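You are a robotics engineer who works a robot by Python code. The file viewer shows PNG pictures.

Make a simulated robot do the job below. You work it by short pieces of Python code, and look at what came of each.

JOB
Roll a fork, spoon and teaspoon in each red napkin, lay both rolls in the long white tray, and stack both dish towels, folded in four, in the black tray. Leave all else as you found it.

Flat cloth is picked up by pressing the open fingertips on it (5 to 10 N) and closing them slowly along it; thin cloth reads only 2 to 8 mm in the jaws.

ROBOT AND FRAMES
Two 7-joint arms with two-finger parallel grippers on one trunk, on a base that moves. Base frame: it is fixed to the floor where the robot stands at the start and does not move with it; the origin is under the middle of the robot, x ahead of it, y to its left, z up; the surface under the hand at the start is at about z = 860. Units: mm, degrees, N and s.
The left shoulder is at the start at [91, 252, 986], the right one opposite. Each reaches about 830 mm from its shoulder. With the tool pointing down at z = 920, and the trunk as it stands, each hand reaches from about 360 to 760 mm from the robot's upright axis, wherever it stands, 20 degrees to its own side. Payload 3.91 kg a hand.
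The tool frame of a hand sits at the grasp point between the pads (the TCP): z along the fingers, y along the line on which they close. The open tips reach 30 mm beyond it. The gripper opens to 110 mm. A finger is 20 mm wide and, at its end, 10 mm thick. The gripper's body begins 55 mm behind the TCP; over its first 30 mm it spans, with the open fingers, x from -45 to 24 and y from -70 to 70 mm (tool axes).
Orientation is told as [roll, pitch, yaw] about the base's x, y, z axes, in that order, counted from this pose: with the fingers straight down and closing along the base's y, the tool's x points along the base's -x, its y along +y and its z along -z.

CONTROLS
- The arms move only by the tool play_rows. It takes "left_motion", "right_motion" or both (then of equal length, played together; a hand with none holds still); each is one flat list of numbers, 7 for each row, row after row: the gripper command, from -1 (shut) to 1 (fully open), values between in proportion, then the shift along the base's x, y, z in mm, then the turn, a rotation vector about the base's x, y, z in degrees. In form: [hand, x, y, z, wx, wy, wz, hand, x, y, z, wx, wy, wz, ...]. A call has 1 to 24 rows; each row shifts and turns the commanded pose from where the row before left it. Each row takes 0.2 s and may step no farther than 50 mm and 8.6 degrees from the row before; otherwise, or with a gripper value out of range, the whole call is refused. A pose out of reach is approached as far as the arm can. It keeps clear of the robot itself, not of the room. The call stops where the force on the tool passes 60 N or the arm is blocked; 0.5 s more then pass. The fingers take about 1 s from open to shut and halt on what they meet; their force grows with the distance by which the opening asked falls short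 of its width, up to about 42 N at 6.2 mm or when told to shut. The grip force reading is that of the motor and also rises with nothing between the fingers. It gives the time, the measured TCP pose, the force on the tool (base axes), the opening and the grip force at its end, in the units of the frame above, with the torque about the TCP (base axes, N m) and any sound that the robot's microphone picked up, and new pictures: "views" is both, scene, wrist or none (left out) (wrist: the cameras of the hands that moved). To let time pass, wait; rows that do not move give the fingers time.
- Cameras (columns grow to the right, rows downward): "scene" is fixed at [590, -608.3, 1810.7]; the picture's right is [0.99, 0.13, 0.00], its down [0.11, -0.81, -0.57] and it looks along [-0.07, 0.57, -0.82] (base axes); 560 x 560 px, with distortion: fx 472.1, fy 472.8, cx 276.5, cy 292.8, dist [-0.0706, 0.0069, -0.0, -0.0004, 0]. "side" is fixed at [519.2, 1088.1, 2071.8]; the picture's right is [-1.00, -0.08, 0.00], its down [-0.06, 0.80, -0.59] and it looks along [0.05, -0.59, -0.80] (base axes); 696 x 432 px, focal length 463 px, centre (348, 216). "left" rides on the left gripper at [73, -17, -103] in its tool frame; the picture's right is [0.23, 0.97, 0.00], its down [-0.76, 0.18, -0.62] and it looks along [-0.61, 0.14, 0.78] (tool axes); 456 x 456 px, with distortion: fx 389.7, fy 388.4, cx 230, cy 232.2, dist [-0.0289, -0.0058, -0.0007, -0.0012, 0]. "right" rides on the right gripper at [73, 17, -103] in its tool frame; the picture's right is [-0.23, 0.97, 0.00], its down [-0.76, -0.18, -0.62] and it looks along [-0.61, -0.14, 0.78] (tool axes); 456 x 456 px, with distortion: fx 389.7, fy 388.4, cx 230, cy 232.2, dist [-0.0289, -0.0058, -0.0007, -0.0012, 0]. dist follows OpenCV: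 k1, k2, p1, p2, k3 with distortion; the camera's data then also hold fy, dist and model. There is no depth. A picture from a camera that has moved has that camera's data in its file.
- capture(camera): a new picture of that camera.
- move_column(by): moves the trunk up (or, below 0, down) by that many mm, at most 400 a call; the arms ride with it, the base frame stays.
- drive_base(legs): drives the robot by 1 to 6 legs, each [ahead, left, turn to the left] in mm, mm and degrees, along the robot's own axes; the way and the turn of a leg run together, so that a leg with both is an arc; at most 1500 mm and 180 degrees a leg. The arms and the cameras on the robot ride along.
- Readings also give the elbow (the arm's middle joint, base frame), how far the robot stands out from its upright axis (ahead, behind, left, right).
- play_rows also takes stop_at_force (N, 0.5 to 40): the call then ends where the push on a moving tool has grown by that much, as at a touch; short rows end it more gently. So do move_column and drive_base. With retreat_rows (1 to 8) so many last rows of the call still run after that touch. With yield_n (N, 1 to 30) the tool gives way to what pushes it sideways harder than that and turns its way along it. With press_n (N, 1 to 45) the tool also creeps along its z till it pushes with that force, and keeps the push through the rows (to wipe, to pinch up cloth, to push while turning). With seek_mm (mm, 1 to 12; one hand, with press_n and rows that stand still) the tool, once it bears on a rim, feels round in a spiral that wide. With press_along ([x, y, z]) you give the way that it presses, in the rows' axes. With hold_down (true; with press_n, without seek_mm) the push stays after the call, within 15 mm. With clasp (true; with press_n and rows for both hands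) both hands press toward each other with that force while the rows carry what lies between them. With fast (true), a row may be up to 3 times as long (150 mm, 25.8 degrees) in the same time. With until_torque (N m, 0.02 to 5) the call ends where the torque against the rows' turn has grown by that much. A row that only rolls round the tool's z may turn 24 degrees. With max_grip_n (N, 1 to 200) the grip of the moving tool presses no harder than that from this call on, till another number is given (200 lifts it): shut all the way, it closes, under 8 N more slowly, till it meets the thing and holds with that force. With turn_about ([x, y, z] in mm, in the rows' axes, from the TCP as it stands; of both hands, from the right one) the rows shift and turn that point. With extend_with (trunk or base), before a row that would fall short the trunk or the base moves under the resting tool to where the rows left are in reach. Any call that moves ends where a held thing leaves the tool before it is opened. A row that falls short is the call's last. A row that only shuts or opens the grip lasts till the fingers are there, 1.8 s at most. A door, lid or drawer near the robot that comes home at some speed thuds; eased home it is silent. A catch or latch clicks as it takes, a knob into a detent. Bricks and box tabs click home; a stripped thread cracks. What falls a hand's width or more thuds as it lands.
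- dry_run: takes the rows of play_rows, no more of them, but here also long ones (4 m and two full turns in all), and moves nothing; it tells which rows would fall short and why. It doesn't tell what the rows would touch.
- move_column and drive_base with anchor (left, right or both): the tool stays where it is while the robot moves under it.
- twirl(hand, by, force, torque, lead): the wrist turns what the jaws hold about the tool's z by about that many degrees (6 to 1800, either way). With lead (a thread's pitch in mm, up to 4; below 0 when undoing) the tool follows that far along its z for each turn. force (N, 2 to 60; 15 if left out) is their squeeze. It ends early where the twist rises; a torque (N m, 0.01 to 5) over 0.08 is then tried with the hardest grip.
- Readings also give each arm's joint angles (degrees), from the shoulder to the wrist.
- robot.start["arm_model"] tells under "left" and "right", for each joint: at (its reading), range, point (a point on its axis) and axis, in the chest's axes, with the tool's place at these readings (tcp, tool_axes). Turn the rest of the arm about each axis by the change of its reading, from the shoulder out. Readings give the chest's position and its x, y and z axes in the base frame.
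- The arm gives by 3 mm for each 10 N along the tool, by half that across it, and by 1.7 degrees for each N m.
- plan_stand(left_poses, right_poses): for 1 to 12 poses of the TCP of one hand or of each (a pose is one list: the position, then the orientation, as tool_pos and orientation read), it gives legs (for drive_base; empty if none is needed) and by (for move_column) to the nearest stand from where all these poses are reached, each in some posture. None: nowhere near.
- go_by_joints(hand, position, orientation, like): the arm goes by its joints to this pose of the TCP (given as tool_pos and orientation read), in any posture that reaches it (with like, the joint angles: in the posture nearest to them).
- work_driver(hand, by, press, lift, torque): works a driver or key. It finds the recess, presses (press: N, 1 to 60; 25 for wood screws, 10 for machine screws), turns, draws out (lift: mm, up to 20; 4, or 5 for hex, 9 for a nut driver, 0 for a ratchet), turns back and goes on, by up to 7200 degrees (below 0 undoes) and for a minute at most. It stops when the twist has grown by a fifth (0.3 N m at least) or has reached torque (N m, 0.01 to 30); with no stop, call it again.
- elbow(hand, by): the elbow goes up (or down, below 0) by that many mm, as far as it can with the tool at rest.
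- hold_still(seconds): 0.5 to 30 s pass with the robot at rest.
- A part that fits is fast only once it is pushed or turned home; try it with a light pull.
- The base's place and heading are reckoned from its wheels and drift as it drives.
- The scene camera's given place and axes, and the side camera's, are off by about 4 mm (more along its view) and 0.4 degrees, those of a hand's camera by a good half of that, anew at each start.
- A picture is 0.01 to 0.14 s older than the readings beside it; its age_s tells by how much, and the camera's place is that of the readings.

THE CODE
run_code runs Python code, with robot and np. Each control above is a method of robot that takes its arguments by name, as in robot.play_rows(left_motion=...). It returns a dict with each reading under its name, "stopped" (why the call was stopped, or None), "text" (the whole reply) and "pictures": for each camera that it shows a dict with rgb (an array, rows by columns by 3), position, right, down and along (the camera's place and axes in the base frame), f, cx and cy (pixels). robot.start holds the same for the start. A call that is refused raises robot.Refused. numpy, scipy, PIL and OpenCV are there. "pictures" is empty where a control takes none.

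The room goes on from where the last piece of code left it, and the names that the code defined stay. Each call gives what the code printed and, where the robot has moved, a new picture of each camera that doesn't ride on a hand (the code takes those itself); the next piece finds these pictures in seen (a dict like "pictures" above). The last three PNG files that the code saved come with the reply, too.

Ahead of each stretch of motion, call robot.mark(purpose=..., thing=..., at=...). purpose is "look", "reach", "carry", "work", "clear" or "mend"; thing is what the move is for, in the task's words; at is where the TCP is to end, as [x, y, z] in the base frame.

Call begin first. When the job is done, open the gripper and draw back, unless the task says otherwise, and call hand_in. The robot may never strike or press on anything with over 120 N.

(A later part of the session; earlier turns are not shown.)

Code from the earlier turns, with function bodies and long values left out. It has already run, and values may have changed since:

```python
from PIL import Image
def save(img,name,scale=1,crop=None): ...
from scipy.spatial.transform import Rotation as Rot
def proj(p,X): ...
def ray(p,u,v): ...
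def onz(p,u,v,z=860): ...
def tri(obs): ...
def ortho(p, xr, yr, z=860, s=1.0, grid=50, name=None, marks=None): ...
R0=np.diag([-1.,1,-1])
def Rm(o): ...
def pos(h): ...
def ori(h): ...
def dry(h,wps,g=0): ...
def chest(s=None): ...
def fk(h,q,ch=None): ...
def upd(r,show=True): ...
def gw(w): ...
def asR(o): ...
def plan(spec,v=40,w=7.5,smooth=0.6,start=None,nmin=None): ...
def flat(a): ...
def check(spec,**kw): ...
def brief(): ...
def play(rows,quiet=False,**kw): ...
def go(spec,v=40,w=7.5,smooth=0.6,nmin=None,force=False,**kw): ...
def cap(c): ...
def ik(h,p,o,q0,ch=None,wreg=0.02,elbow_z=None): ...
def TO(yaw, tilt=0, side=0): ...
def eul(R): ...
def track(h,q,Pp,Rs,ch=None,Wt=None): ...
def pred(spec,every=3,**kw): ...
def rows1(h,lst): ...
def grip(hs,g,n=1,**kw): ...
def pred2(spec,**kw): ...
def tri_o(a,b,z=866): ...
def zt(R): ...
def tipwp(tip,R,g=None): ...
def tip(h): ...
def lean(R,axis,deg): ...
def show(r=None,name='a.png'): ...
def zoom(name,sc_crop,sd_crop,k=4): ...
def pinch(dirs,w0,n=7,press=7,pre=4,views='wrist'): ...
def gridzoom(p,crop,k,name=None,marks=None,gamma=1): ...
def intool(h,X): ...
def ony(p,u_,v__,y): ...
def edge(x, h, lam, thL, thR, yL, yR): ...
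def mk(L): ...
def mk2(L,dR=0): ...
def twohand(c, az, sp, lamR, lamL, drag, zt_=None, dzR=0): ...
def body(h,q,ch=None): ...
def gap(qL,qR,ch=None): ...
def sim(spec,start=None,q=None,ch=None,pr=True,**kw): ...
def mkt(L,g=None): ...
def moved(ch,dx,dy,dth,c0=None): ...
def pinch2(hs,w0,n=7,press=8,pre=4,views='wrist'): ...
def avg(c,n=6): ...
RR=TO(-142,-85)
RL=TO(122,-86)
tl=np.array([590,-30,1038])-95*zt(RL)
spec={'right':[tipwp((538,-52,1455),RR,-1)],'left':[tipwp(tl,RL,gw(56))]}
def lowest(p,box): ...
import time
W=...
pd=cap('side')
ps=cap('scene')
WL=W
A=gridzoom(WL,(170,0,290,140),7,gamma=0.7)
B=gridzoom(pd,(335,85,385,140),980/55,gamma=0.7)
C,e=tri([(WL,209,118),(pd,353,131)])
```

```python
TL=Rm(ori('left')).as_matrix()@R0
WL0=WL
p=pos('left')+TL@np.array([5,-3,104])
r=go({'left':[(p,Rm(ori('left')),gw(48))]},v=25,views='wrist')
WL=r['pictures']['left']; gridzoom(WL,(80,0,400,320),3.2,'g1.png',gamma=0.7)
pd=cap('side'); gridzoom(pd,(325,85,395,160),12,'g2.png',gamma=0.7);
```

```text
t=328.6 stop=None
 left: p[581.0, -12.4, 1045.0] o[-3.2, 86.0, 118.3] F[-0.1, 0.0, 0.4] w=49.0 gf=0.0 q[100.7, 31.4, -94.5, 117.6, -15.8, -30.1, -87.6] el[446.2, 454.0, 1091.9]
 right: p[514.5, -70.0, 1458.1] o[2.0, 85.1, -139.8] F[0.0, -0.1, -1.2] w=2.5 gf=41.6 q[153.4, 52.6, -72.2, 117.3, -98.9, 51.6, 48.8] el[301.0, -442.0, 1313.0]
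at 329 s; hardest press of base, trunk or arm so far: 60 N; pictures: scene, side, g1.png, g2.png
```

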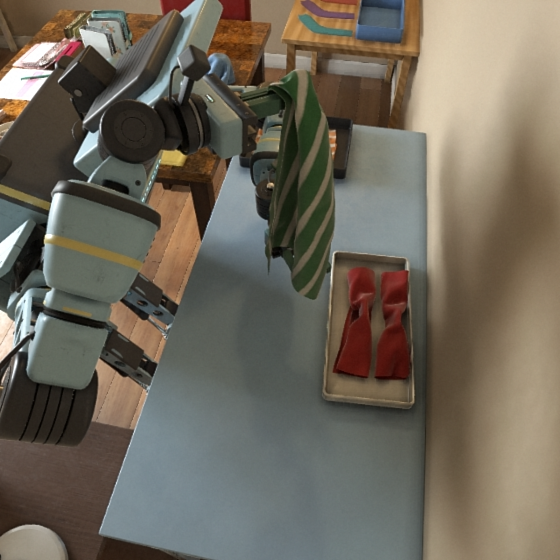

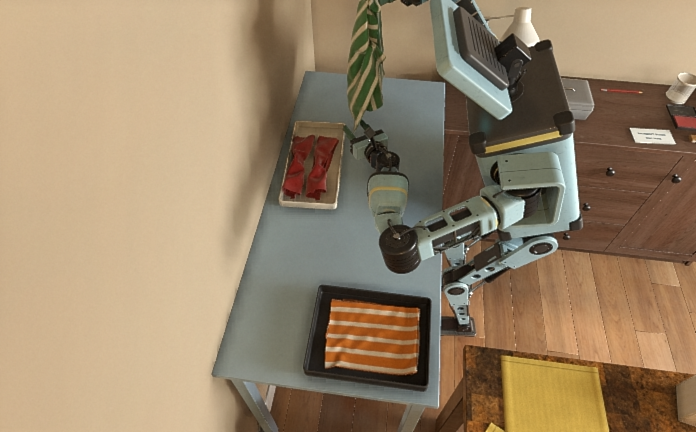

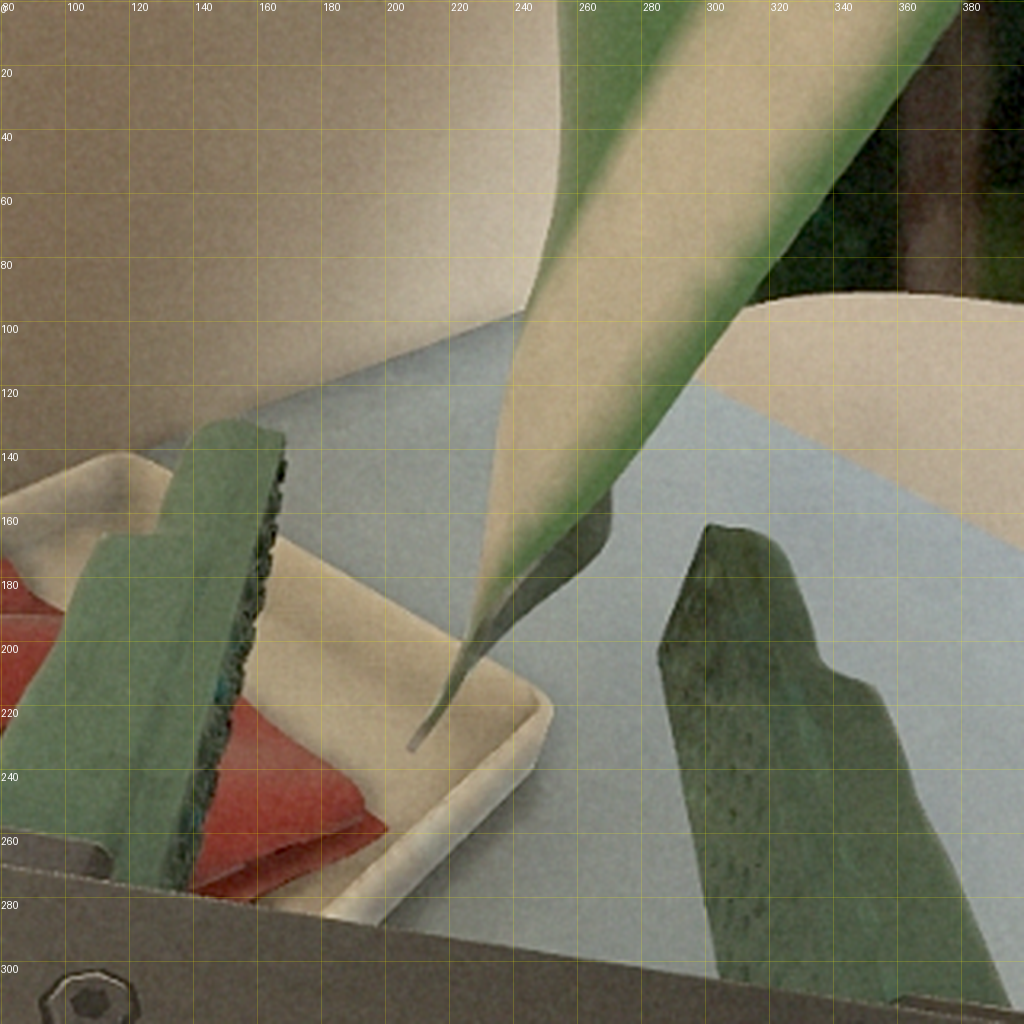

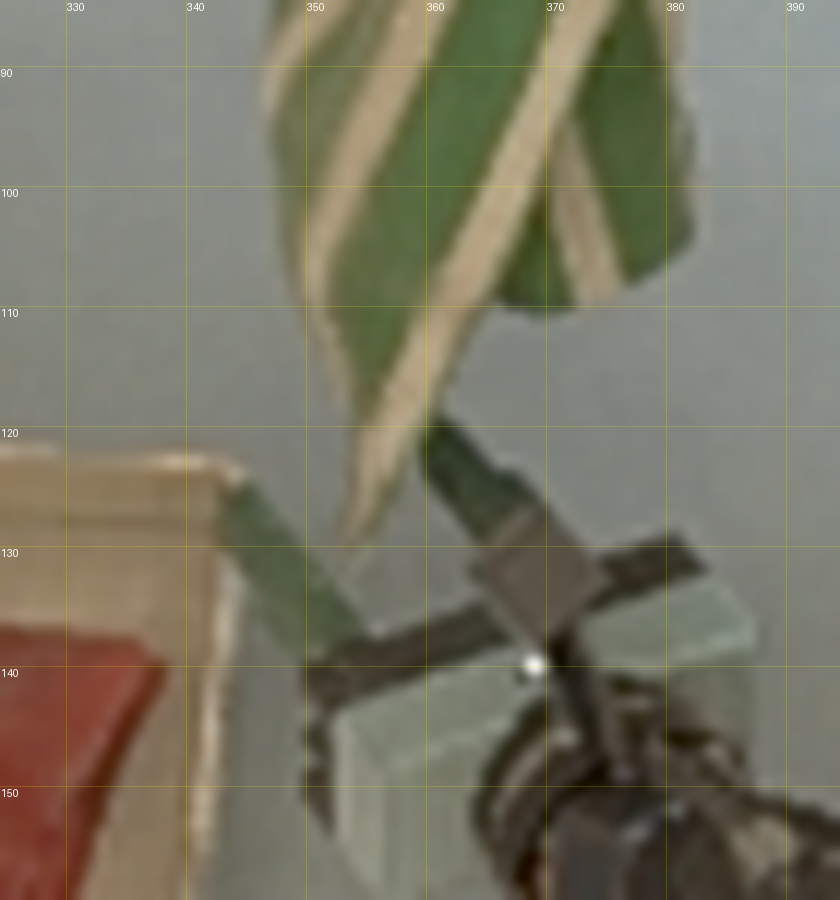

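```python
C,e=tri([(WL0,209,118),(WL,208,234)]); print(C,e,intool('left',C))
C2,e=tri([(WL0,250,80),(WL,268,170)]); print('s2 end',intool('left',C2),e)
C3,e=tri([(WL0,225,71),(WL,229,188)]); print('hem1',intool('left',C3),e)
```

```text
[ 593.58369036  -25.28005218 1019.36768082] [0.9441472161068755, 0.9441472161065904] [-24.4  -3.9  19.3]
s2 end [-3.5 17.1 43.6] [0.8901780394432899, 0.89017803944319]
hem1 [ 9.6 -2.2  2.1] [0.18243255753903065, 0.18243255753905793]
at 329 s; hardest press of base, trunk or arm so far: 60 N; pictures: none, as the robot has not moved
```

```python
robot.mark(purpose='reach',thing='hanging corner of the green dish towel: close on it',at=[581,-12,1045])
r=play(rows1('left',[[gw(30),0,0,0],[gw(14),0,0,0],[-1,0,0,0],[-1,0,0,0],[-1,0,0,0]]),views='wrist')
gridzoom(r['pictures']['left'],(80,0,400,320),2.5,'g1.png',gamma=0.7)
spec={'left':[tipwp((560,10,1170),TO(110,-80),-1),tipwp((520,70,1330),TO(95,-70),-1),tipwp((505,90,1400),TO(90,-66),-1)],
      'right':[tipwp((535,-130,1400),TO(-125,-78),-1),tipwp((515,-170,1300),TO(-100,-62),-1),tipwp((505,-170,1240),TO(-90,-55),-1)]}
sim(spec,v=35); pred2(spec,v=35); print(check(spec,v=35))
```

```text
{'left_mean force': [-0.17, 0.16, 0.46], 'right_mean force': [0.06, -0.1, -1.15]}
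t=330.7 stop=None
 left: p[580.8, -12.2, 1044.6] o[-3.1, 85.9, 118.5] F[-0.2, 0.1, 0.5] w=2.0 gf=42.4 q[100.7, 31.5, -94.6, 117.6, -15.8, -30.2, -87.6] el[446.2, 454.0, 1091.9]
 right: p[514.5, -70.0, 1458.0] o[1.9, 85.1, -139.9] F[0.1, -0.1, -1.2] w=2.5 gf=42.0 q[153.4, 52.6, -72.2, 117.3, -98.9, 51.6, 48.8] el[301.0, -442.0, 1313.0]
  left margins [  0.  54.  20.  19. 143.  60.  84.] end [ 170.   41. -110.   94.   -5.   55.  -45.] el [ 315.  508. 1380.] minelz 1092 err 24.7
  right margins [ 17.  76.  75.  27.  65.  33. 123.] end [123.  67. -65. 102. -38.  82. -42.] el [ 285. -489. 1200.] minelz 1200 err 0.2
  gap min 195 end 282 rows 12
left az 26 51 lamp 739 minelz 1092 margins [  0.  54.  20.  19. 143.  60.  84.] end [ 170.   41. -110.   94.   -5.   55.  -45.] [ 315.  508. 1380.] maxerr 24.7
right az -67 -57 lamp 163 minelz 1200 margins [ 17.  76.  75.  27.  65.  33. 123.] end [123.  67. -65. 102. -38.  82. -42.] [ 285. -489. 1200.] maxerr 0.2
every row is in reach
at 331 s; hardest press of base, trunk or arm so far: 60 N; pictures: scene, side, g1.png
```

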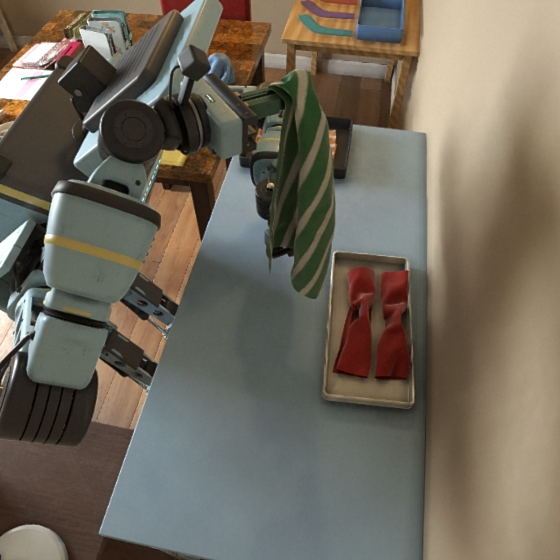

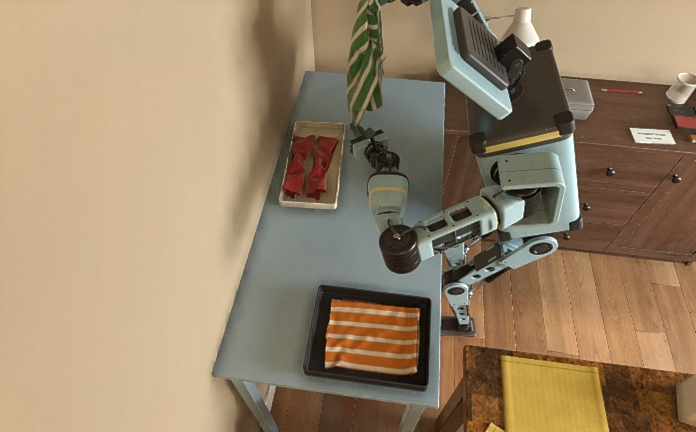

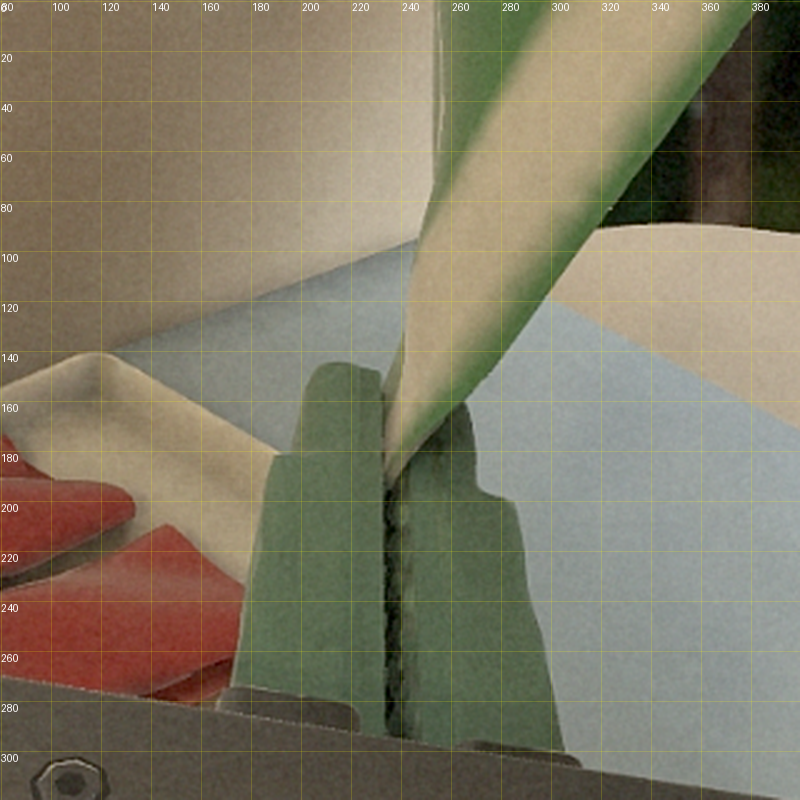

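```python
robot.mark(purpose='work',thing='green dish towel: hang it from its corner',at=[505,130,1450])
r=go(spec,v=35)
if not r['stopped']:
    spec2={'left':[tipwp((505,95,1410),TO(90,-68),-1),tipwp((505,100,1455),TO(90,-75),-1)],
           'right':[tipwp((505,-175,1232),TO(-90,-52),gw(56)),tipwp((505,-205,1175),TO(-90,-75),gw(56))]}
    pred2(spec2,v=[4,20])
    r=go(spec2,v=[4,20],w=5)
    r=upd(robot.hold_still(seconds=3),False)
WL,WR=show(); a,b=zoom('z.png',(150,0,400,330),(290,0,480,260),k=3)
```

```text
t=333.6 stop=None
 left: p[504.1, 117.5, 1412.1] o[0.1, 65.8, 90.5] F[-0.5, -0.6, -1.6] w=2.0 gf=42.3 q[167.3, 42.3, -104.7, 94.1, -10.0, 54.7, -40.9] el[322.0, 510.8, 1372.0]
 right: p[504.4, -195.2, 1257.3] o[0.1, 55.2, -90.1] F[-0.3, -1.6, 0.4] w=2.5 gf=41.9 q[121.3, 66.5, -62.6, 102.7, -38.3, 82.4, -41.6] el[286.0, -489.0, 1196.9]
left az 49 50 lamp 739 minelz 1366 margins [  3.  65.  42.  50. 154.  60. 129.] end [ 166.   43. -100.   90.   -5.   54.  -43.] [ 324.  515. 1366.] maxerr 0.1
right az -76 -64 lamp 133 minelz 1157 margins [ 48.  68.  83.  39. 124.  31. 103.] end [102.  79. -64. 105. -20.  71. -69.] [ 222. -514. 1157.] maxerr 0.3
t=335.7 stop=None
 left: p[505.8, 128.7, 1462.5] o[-0.6, 75.2, 89.1] F[-0.3, -0.7, -1.5] w=2.0 gf=41.8 q[155.9, 43.6, -86.1, 89.5, -17.2, 55.2, -34.1] el[351.2, 515.9, 1339.0]
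 right: p[505.5, -234.1, 1181.9] o[0.8, 75.1, -89.2] F[0.0, -2.1, 0.4] w=55.8 gf=0.0 q[101.7, 78.9, -64.1, 105.3, -20.2, 70.8, -69.4] el[222.2, -514.0, 1157.0]
at 340 s; hardest press of base, trunk or arm so far: 60 N; pictures: scene, side, a.png, z.png
```

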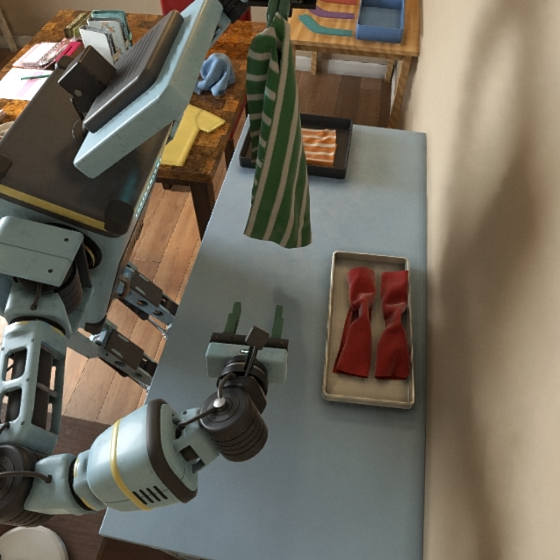

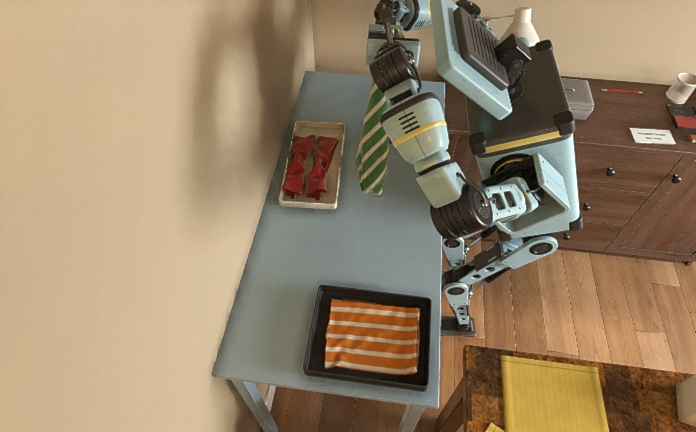

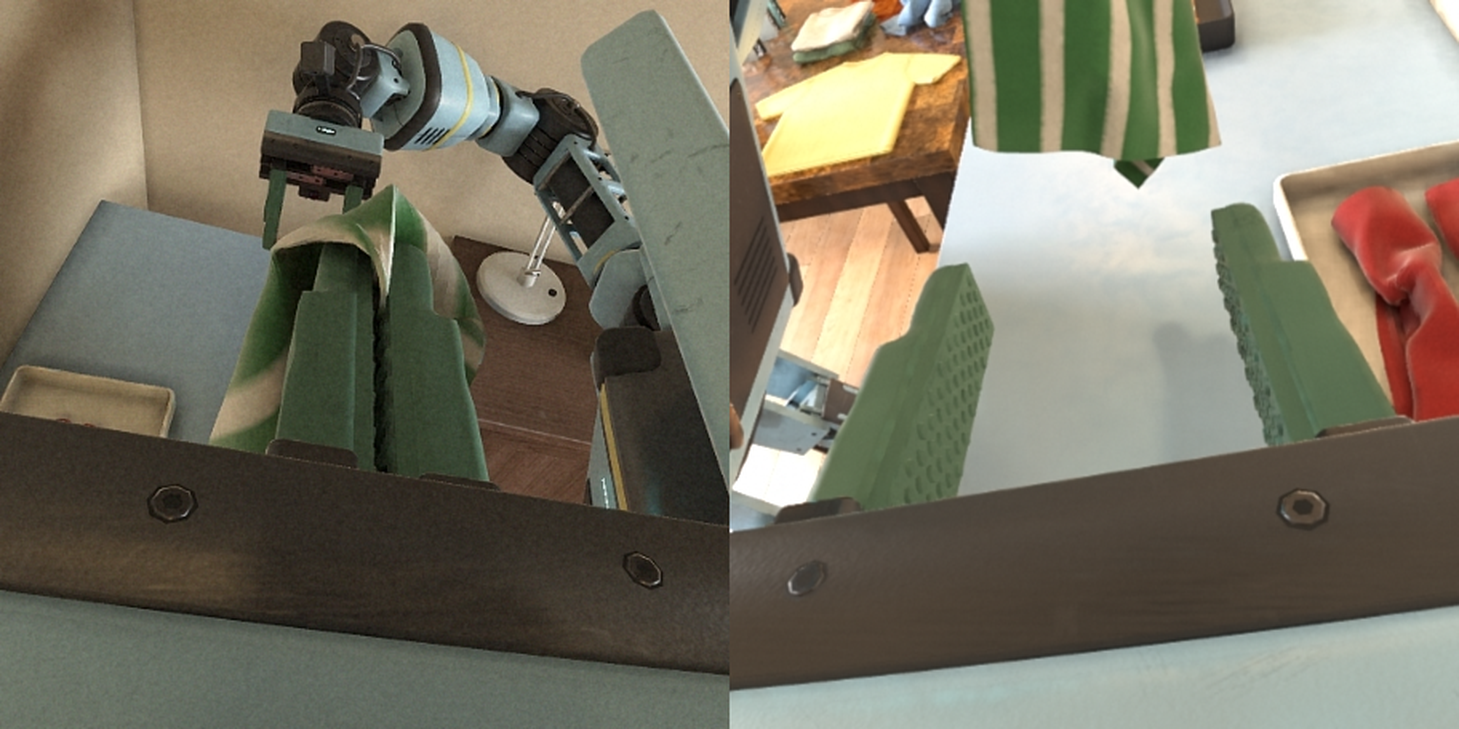

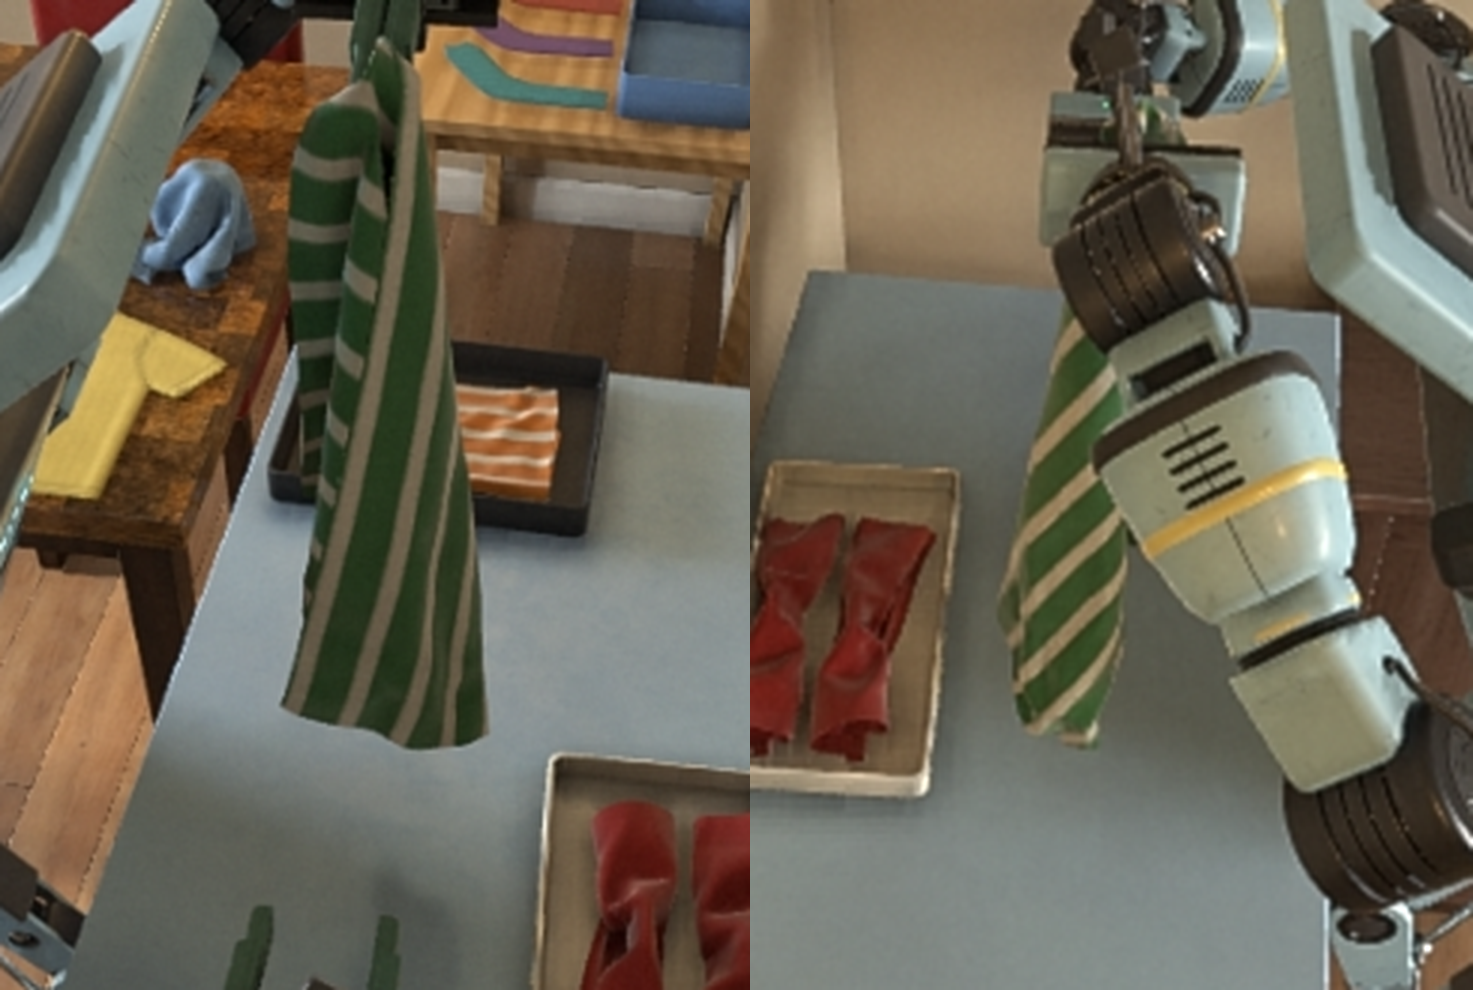

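```python
WR=cap('right'); ps=cap('scene'); pd=cap('side')
A=gridzoom(WR,(130,0,330,130),5,gamma=0.7); B=gridzoom(ps,(232,190,322,255),10,gamma=0.7); Image.fromarray(np.hstack([A[:650],B[:650]])).save('g1.png')
T=tip('left'); print(T)
for nm,a,b in [('corner',(152.5,92.5),(244,235.5)),('s2',(200,95),(266,241.5)),('s3',(239,98),(284,247)),('s4',(273,98),(299,249)),('hem up',(146.5,5),(253,195))]:
    X,e=tri([(WR,*a),(ps,*b)]); print(nm,X.round(0),np.round(e,1),round(np.linalg.norm(X-T)))
gridzoom(pd,(460,0,560,100),8,'g2.png');
```

```text
[ 505.60966795   99.89577173 1454.63719918]
corner [ 428.   29. 1078.] [10.4 10.4] 391
s2 [ 471.   43. 1052.] [11.1 11.1] 408
s3 [ 508.   58. 1026.] [10.9 10.9] 430
s4 [542.  83. 998.] [8.3 8.3] 459
hem up [ 437.   99. 1128.] [10.5 10.5] 333
at 342 s; hardest press of base, trunk or arm so far: 60 N; pictures: g1.png, g2.png
```

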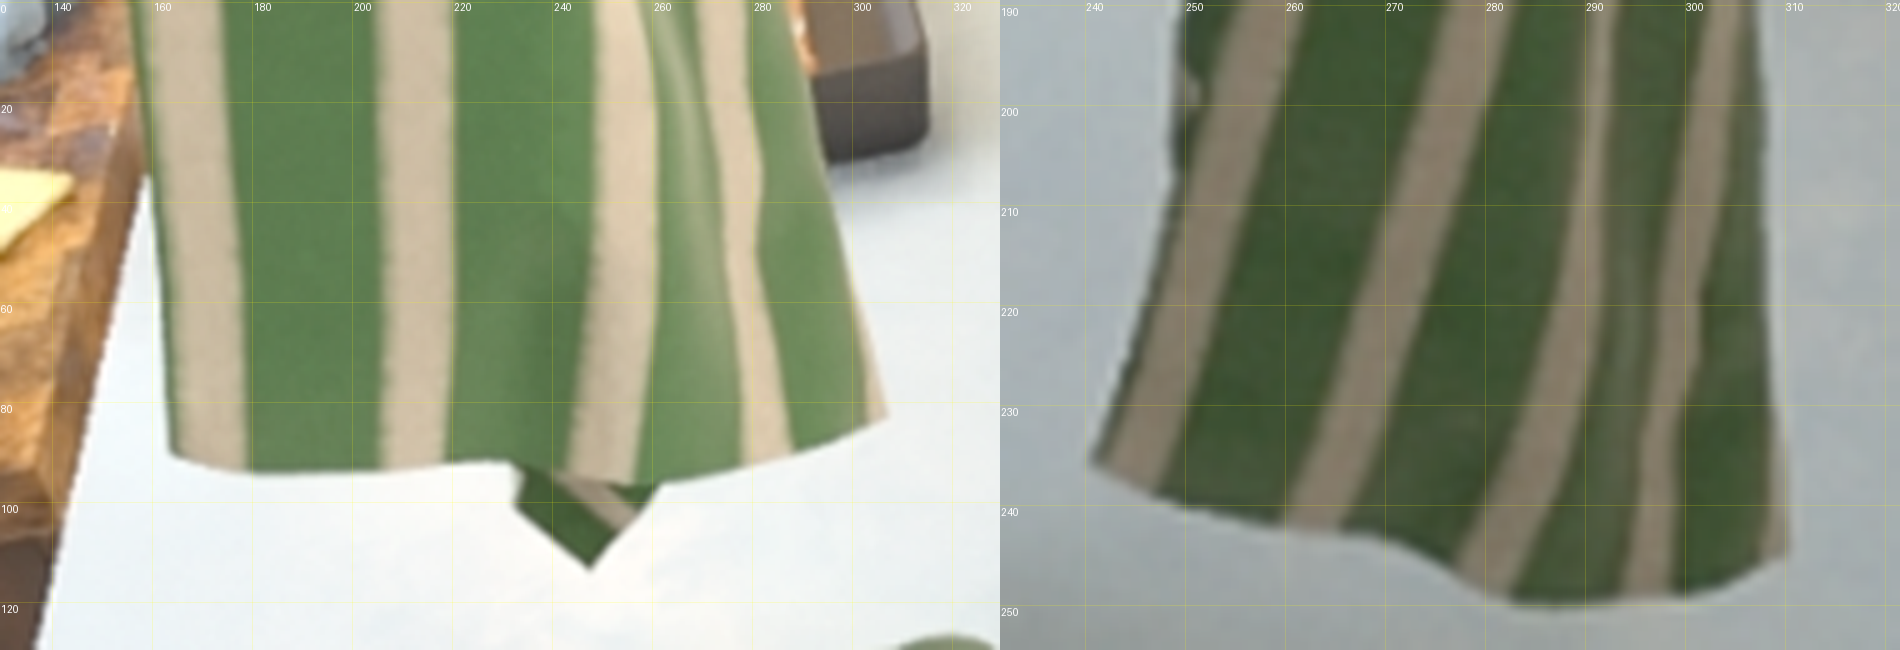

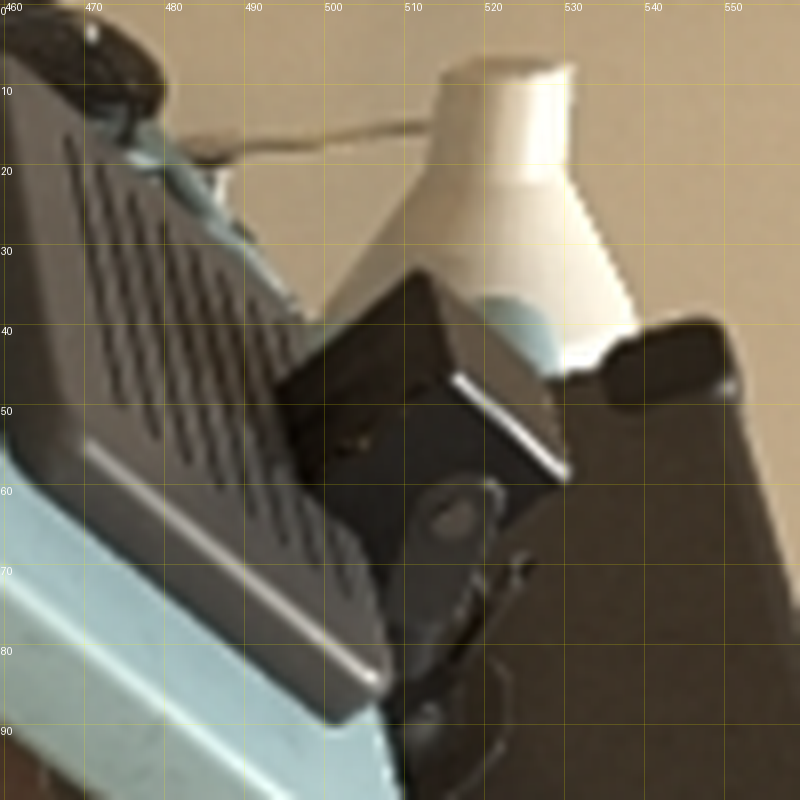

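```python
WR=cap('right'); ps=cap('scene'); time.sleep(0.5); WRb=cap('right')
A=gridzoom(WR,(130,0,330,130),5,gamma=0.7); B=gridzoom(ps,(232,190,322,255),10,gamma=0.7); Image.fromarray(np.hstack([A[:650],B[:650]])).save('g1.png')
gridzoom(WRb,(130,0,330,130),5,'g2.png',gamma=0.7);
```

```text
at 344 s; hardest press of base, trunk or arm so far: 60 N; pictures: g1.png, g2.png
```

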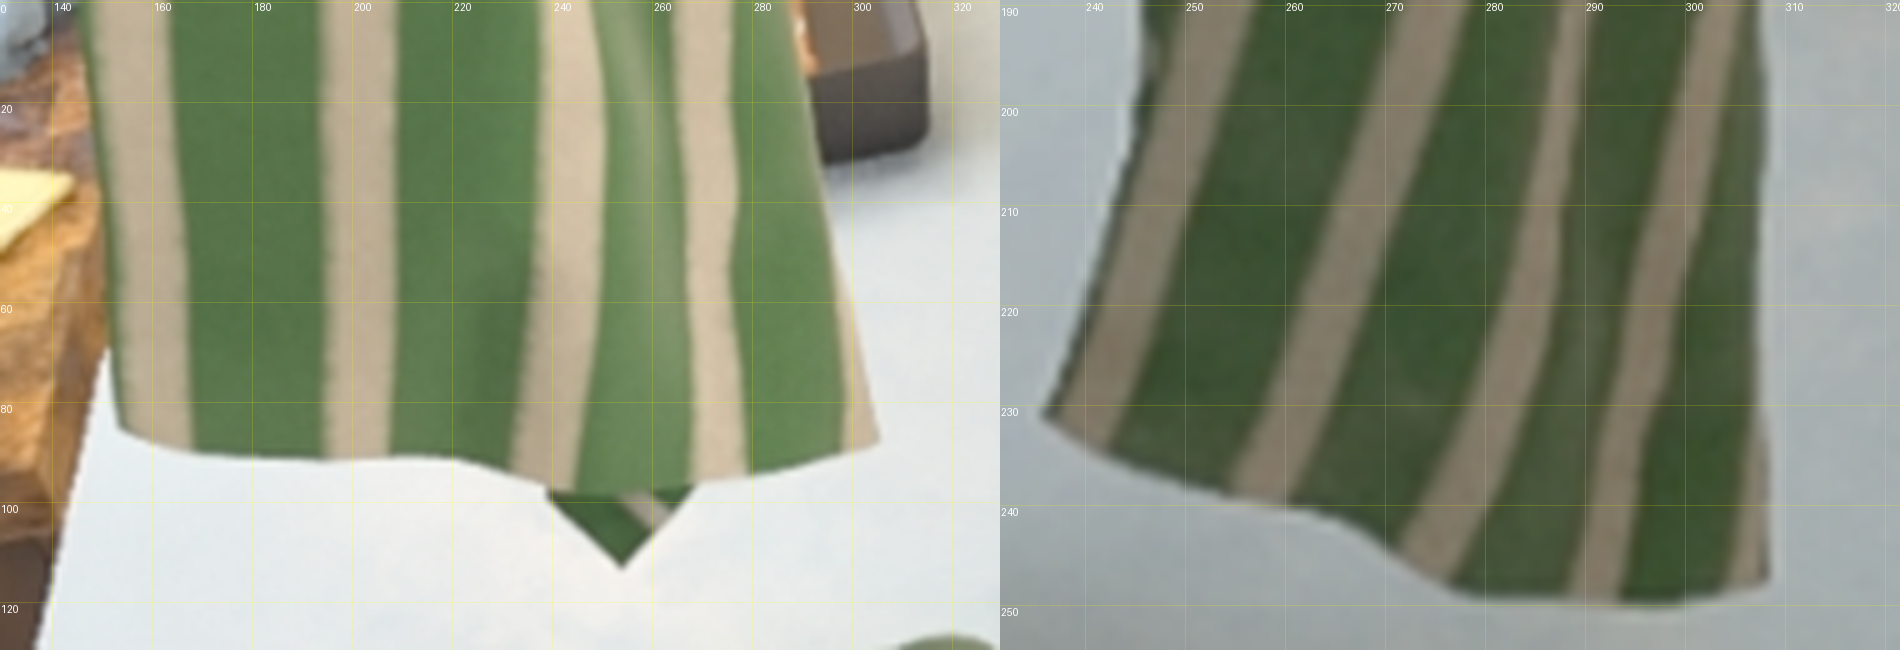

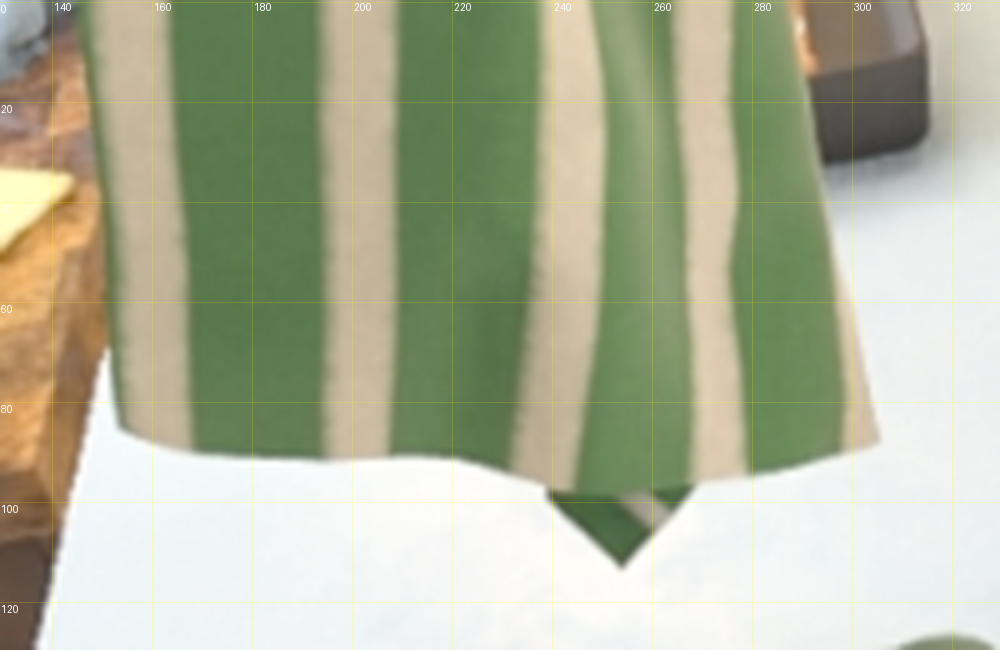

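```python
T=tip('left')
for nm,a,b in [('corner',(153.5,85),(235.5,231)),('s1',(161,89),(239.5,233.5)),('s2',(200.5,91.5),(257,239.5)),('s3',(238,96),(273.5,247)),('s4',(273.5,96),(290.5,249.5)),('s5',(305,88),(308.5,248))]:
    X,e=tri([(WR,*a),(ps,*b)]); print(nm,X.round(0),np.round(e,1),round(np.linalg.norm(X-T)))
# calibration of the scene camera against the right fingers
TR=Rm(ori('right')).as_matrix()@R0
gridzoom(ps,(210,290,300,350),10,'g1.png',marks=[pos('right')+TR@np.array([0,s*33,30]) for s in (-1,1)]);
```

```text
corner [ 415.   51. 1069.] [0.5 0.5] 399
s1 [ 423.   50. 1064.] [1.6 1.6] 402
s2 [ 460.   50. 1050.] [0.8 0.8] 410
s3 [ 498.   43. 1040.] [0.2 0.2] 419
s4 [ 534.   56. 1022.] [0.5 0.5] 436
s5 [ 571.   78. 1008.] [0. 0.] 452
at 344 s; hardest press of base, trunk or arm so far: 60 N; pictures: g1.png
```

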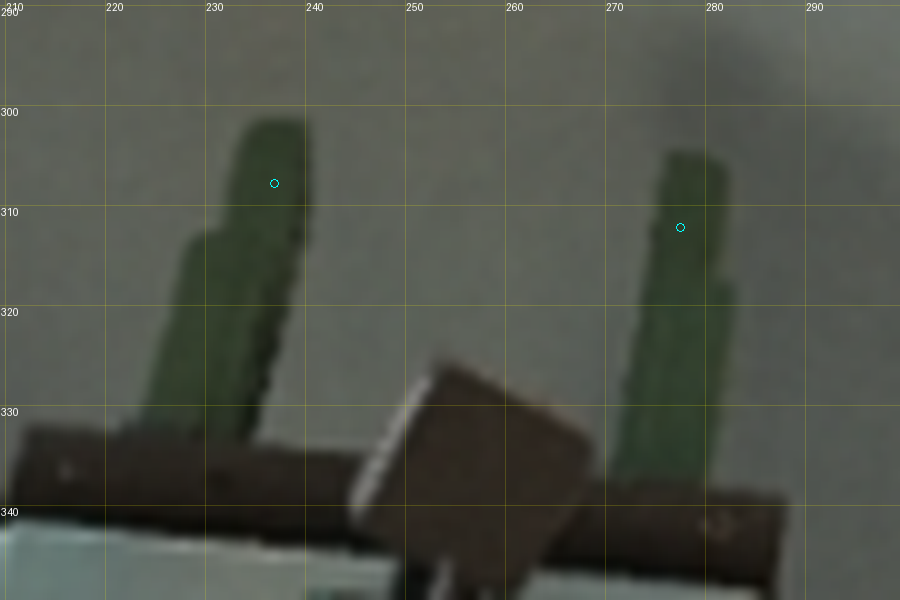

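```python
rot=50; gp=np.array([585,225,1455]); RL=TO(90+rot,-75)
Cn=gp+Rot.from_euler('z',rot,degrees=True).apply([-90,-45,-392]); print(Cn)
RR=TO(-127,-86)
spec={'left':[tipwp((550,160,1457),TO(115,-75),-1),tipwp(gp,RL,-1)],'right':[tipwp((520,-70,1130),TO(-108,-80),gw(56)),tipwp(Cn+[0,0,14]-70*zt(RR),RR,gw(56))]}
sim(spec,v=22,w=3.5); pred2(spec,v=22,w=3.5); print(check(spec,v=22,w=3.5))
```

```text
[ 561.62111507  127.13055768 1063.        ]
  left margins [  0.  67.  47.  41.  92.  60. 138.] end [170.  56. -95. 103. -72.  50.  23.] el [ 278.  570. 1336.] minelz 1336 err 2.0
  right margins [ 23.  54.  10.   3. 101.  44. 103.] end [ 142.   31. -134.  141.  -31.  -55.  -47.] el [ 407. -350. 1282.] minelz 1144 err 0.3
  gap min 361 end 361 rows 16
left az 46 64 lamp 739 minelz 1336 margins [  0.  67.  47.  41.  92.  60. 138.] end [170.  56. -95. 103. -72.  50.  23.] [ 278.  570. 1336.] maxerr 2.0
right az -76 -31 lamp 132 minelz 1144 margins [ 23.  54.  10.   3. 101.  44. 103.] end [ 142.   31. -134.  141.  -31.  -55.  -47.] [ 407. -350. 1282.] maxerr 0.3
every row is in reach
at 344 s; hardest press of base, trunk or arm so far: 60 N; pictures: scene, side
```

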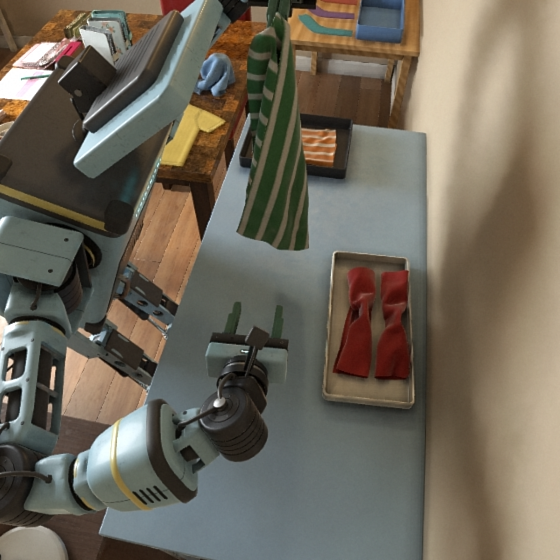

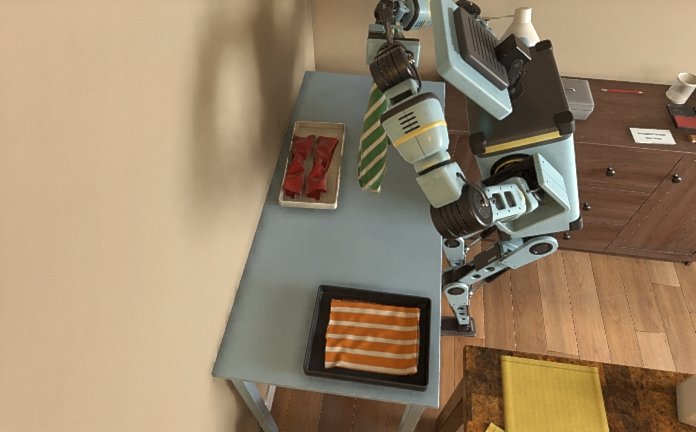

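```python
robot.mark(purpose='reach',thing='second corner of the green dish towel',at=[545,105,1078])
r=go(spec,v=22,w=3.2)
r=upd(robot.hold_still(seconds=4),False)
WR=cap('right'); ps=cap('scene'); pd=cap('side')
gridzoom(WR,(0,0,456,300),2.4,'g1.png',gamma=0.8)
B=gridzoom(pd,(310,110,410,230),8,gamma=0.7); C=gridzoom(ps,(255,140,375,260),8,gamma=0.7); Image.fromarray(np.hstack([B[:959],C[:959]])).save('g2.png')
```

```text
t=348.2 stop=None
 left: p[563.2, 243.9, 1463.5] o[0.5, 74.9, 140.8] F[0.1, 0.2, 0.8] w=2.0 gf=41.9 q[157.4, 55.6, -78.0, 103.3, -78.9, 57.6, 25.6] el[307.9, 567.1, 1313.0]
 right: p[501.2, 47.5, 1084.5] o[-3.3, 86.0, -130.3] F[-0.3, -1.2, -0.5] w=55.8 gf=0.0 q[135.1, 35.9, -127.2, 141.1, -27.9, -51.0, -55.9] el[406.0, -373.0, 1247.9]
at 353 s; hardest press of base, trunk or arm so far: 60 N; pictures: scene, side, g1.png, g2.png
```

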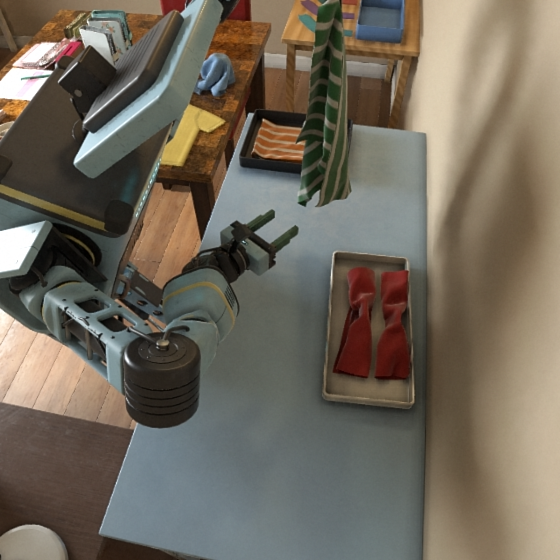

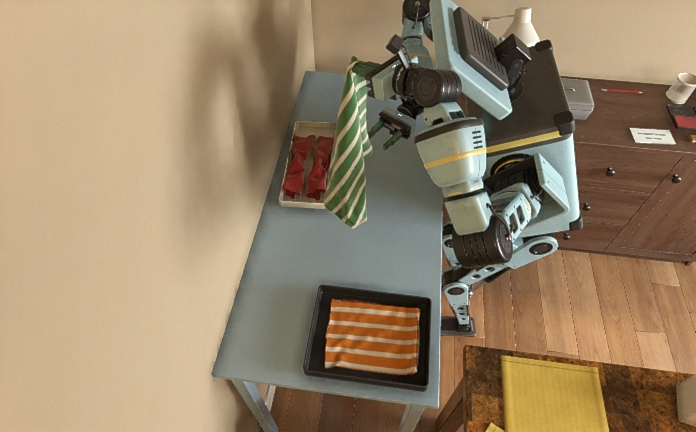

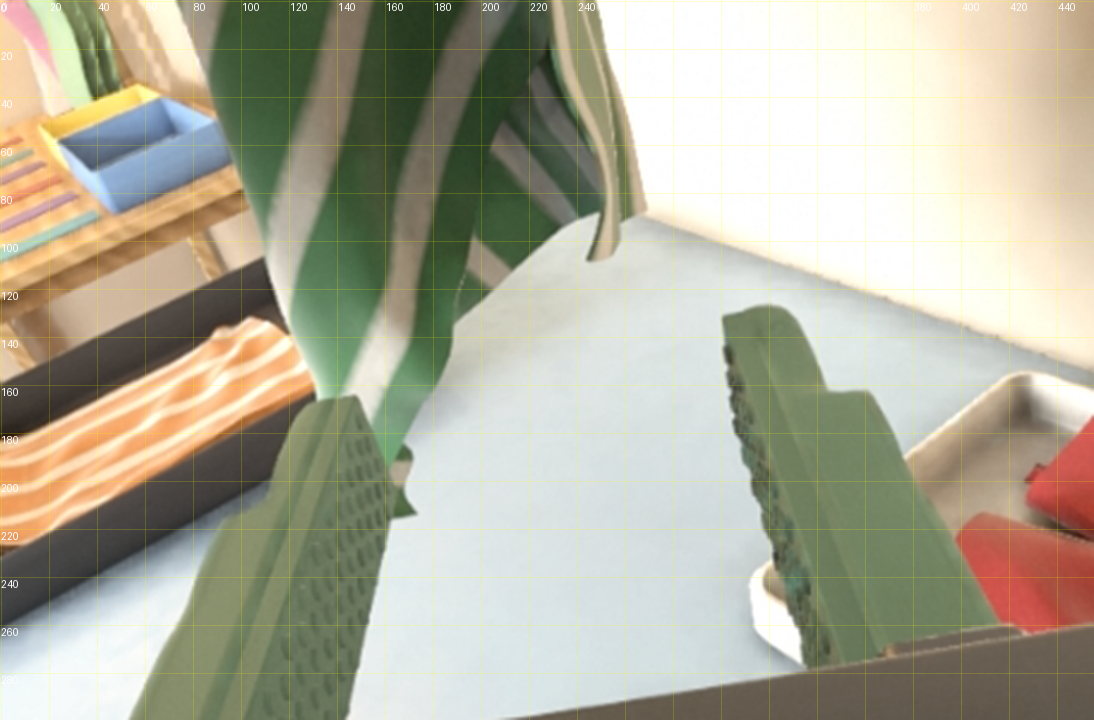

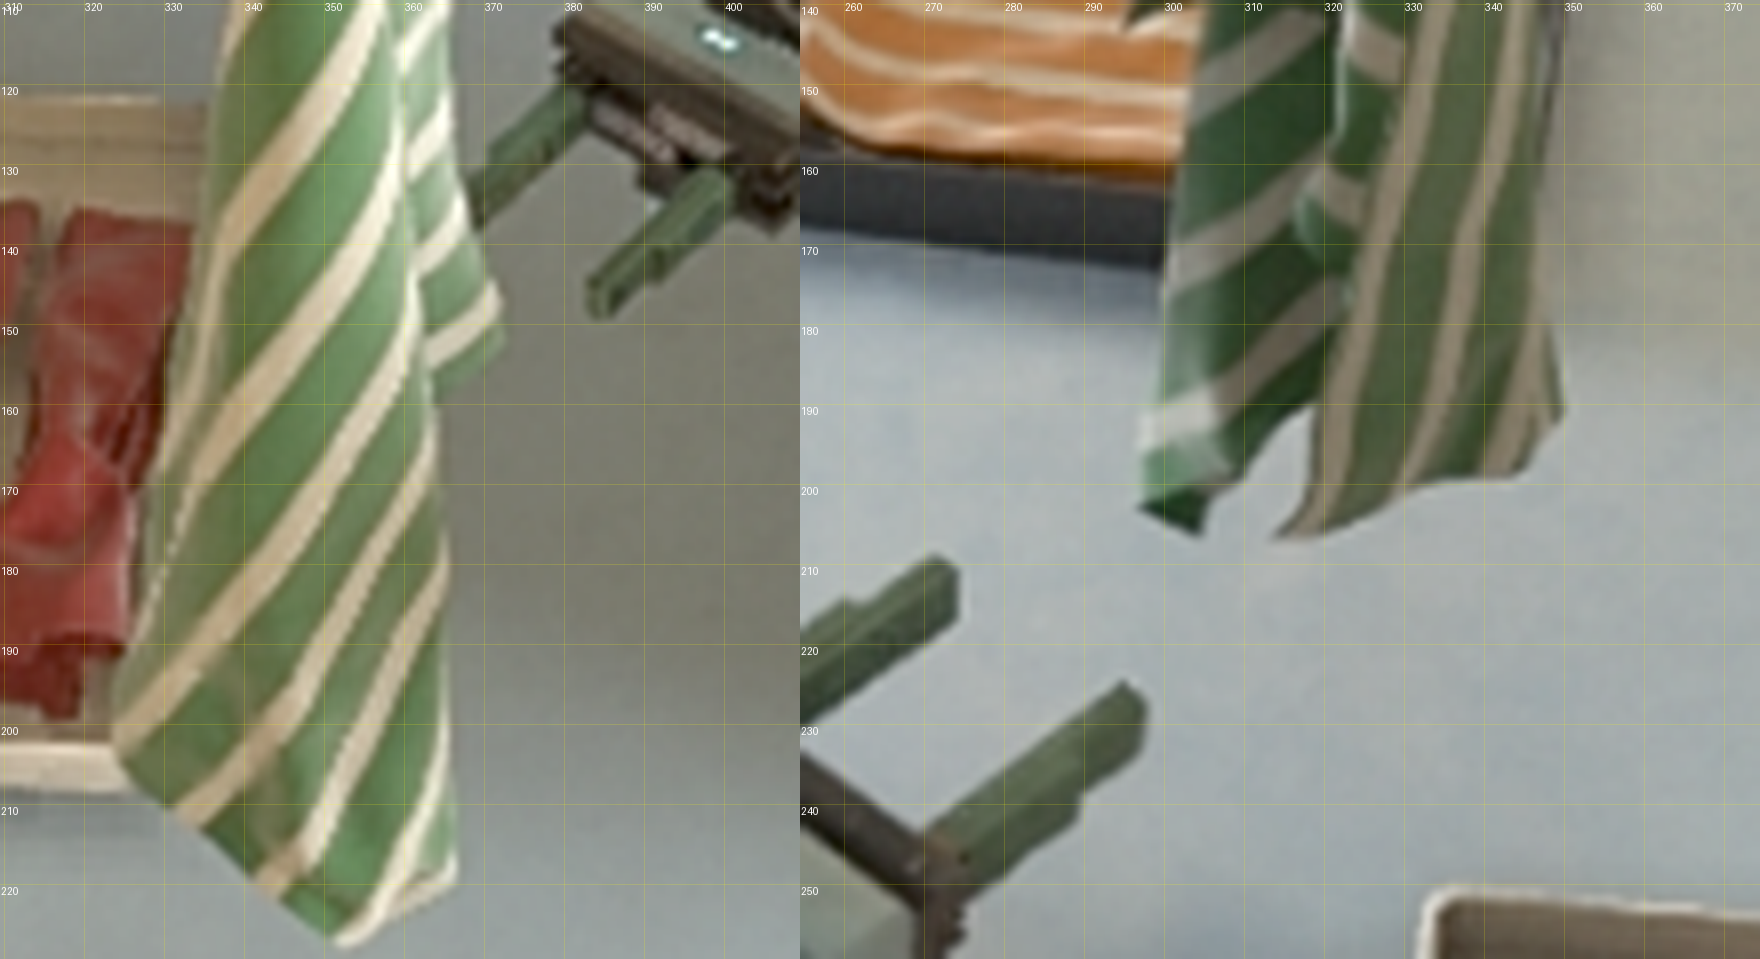

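```python
WRa=WR; WR=cap('right'); ps=cap('scene')
A=gridzoom(WRa,(200,40,300,130),8,gamma=0.9); A2=gridzoom(WR,(200,40,300,130),8,gamma=0.9)
TR=Rm(ori('right')).as_matrix()@R0
B=gridzoom(ps,(255,170,345,245),10,gamma=0.7,marks=[pos('right')+TR@np.array([x,s*33,30]) for s in (-1,1) for x in (-10,10)])
Image.fromarray(np.hstack([A,A2])).save('g1.png'); Image.fromarray(B).save('g2.png')
```

```text
at 353 s; hardest press of base, trunk or arm so far: 60 N; pictures: g1.png, g2.png
```

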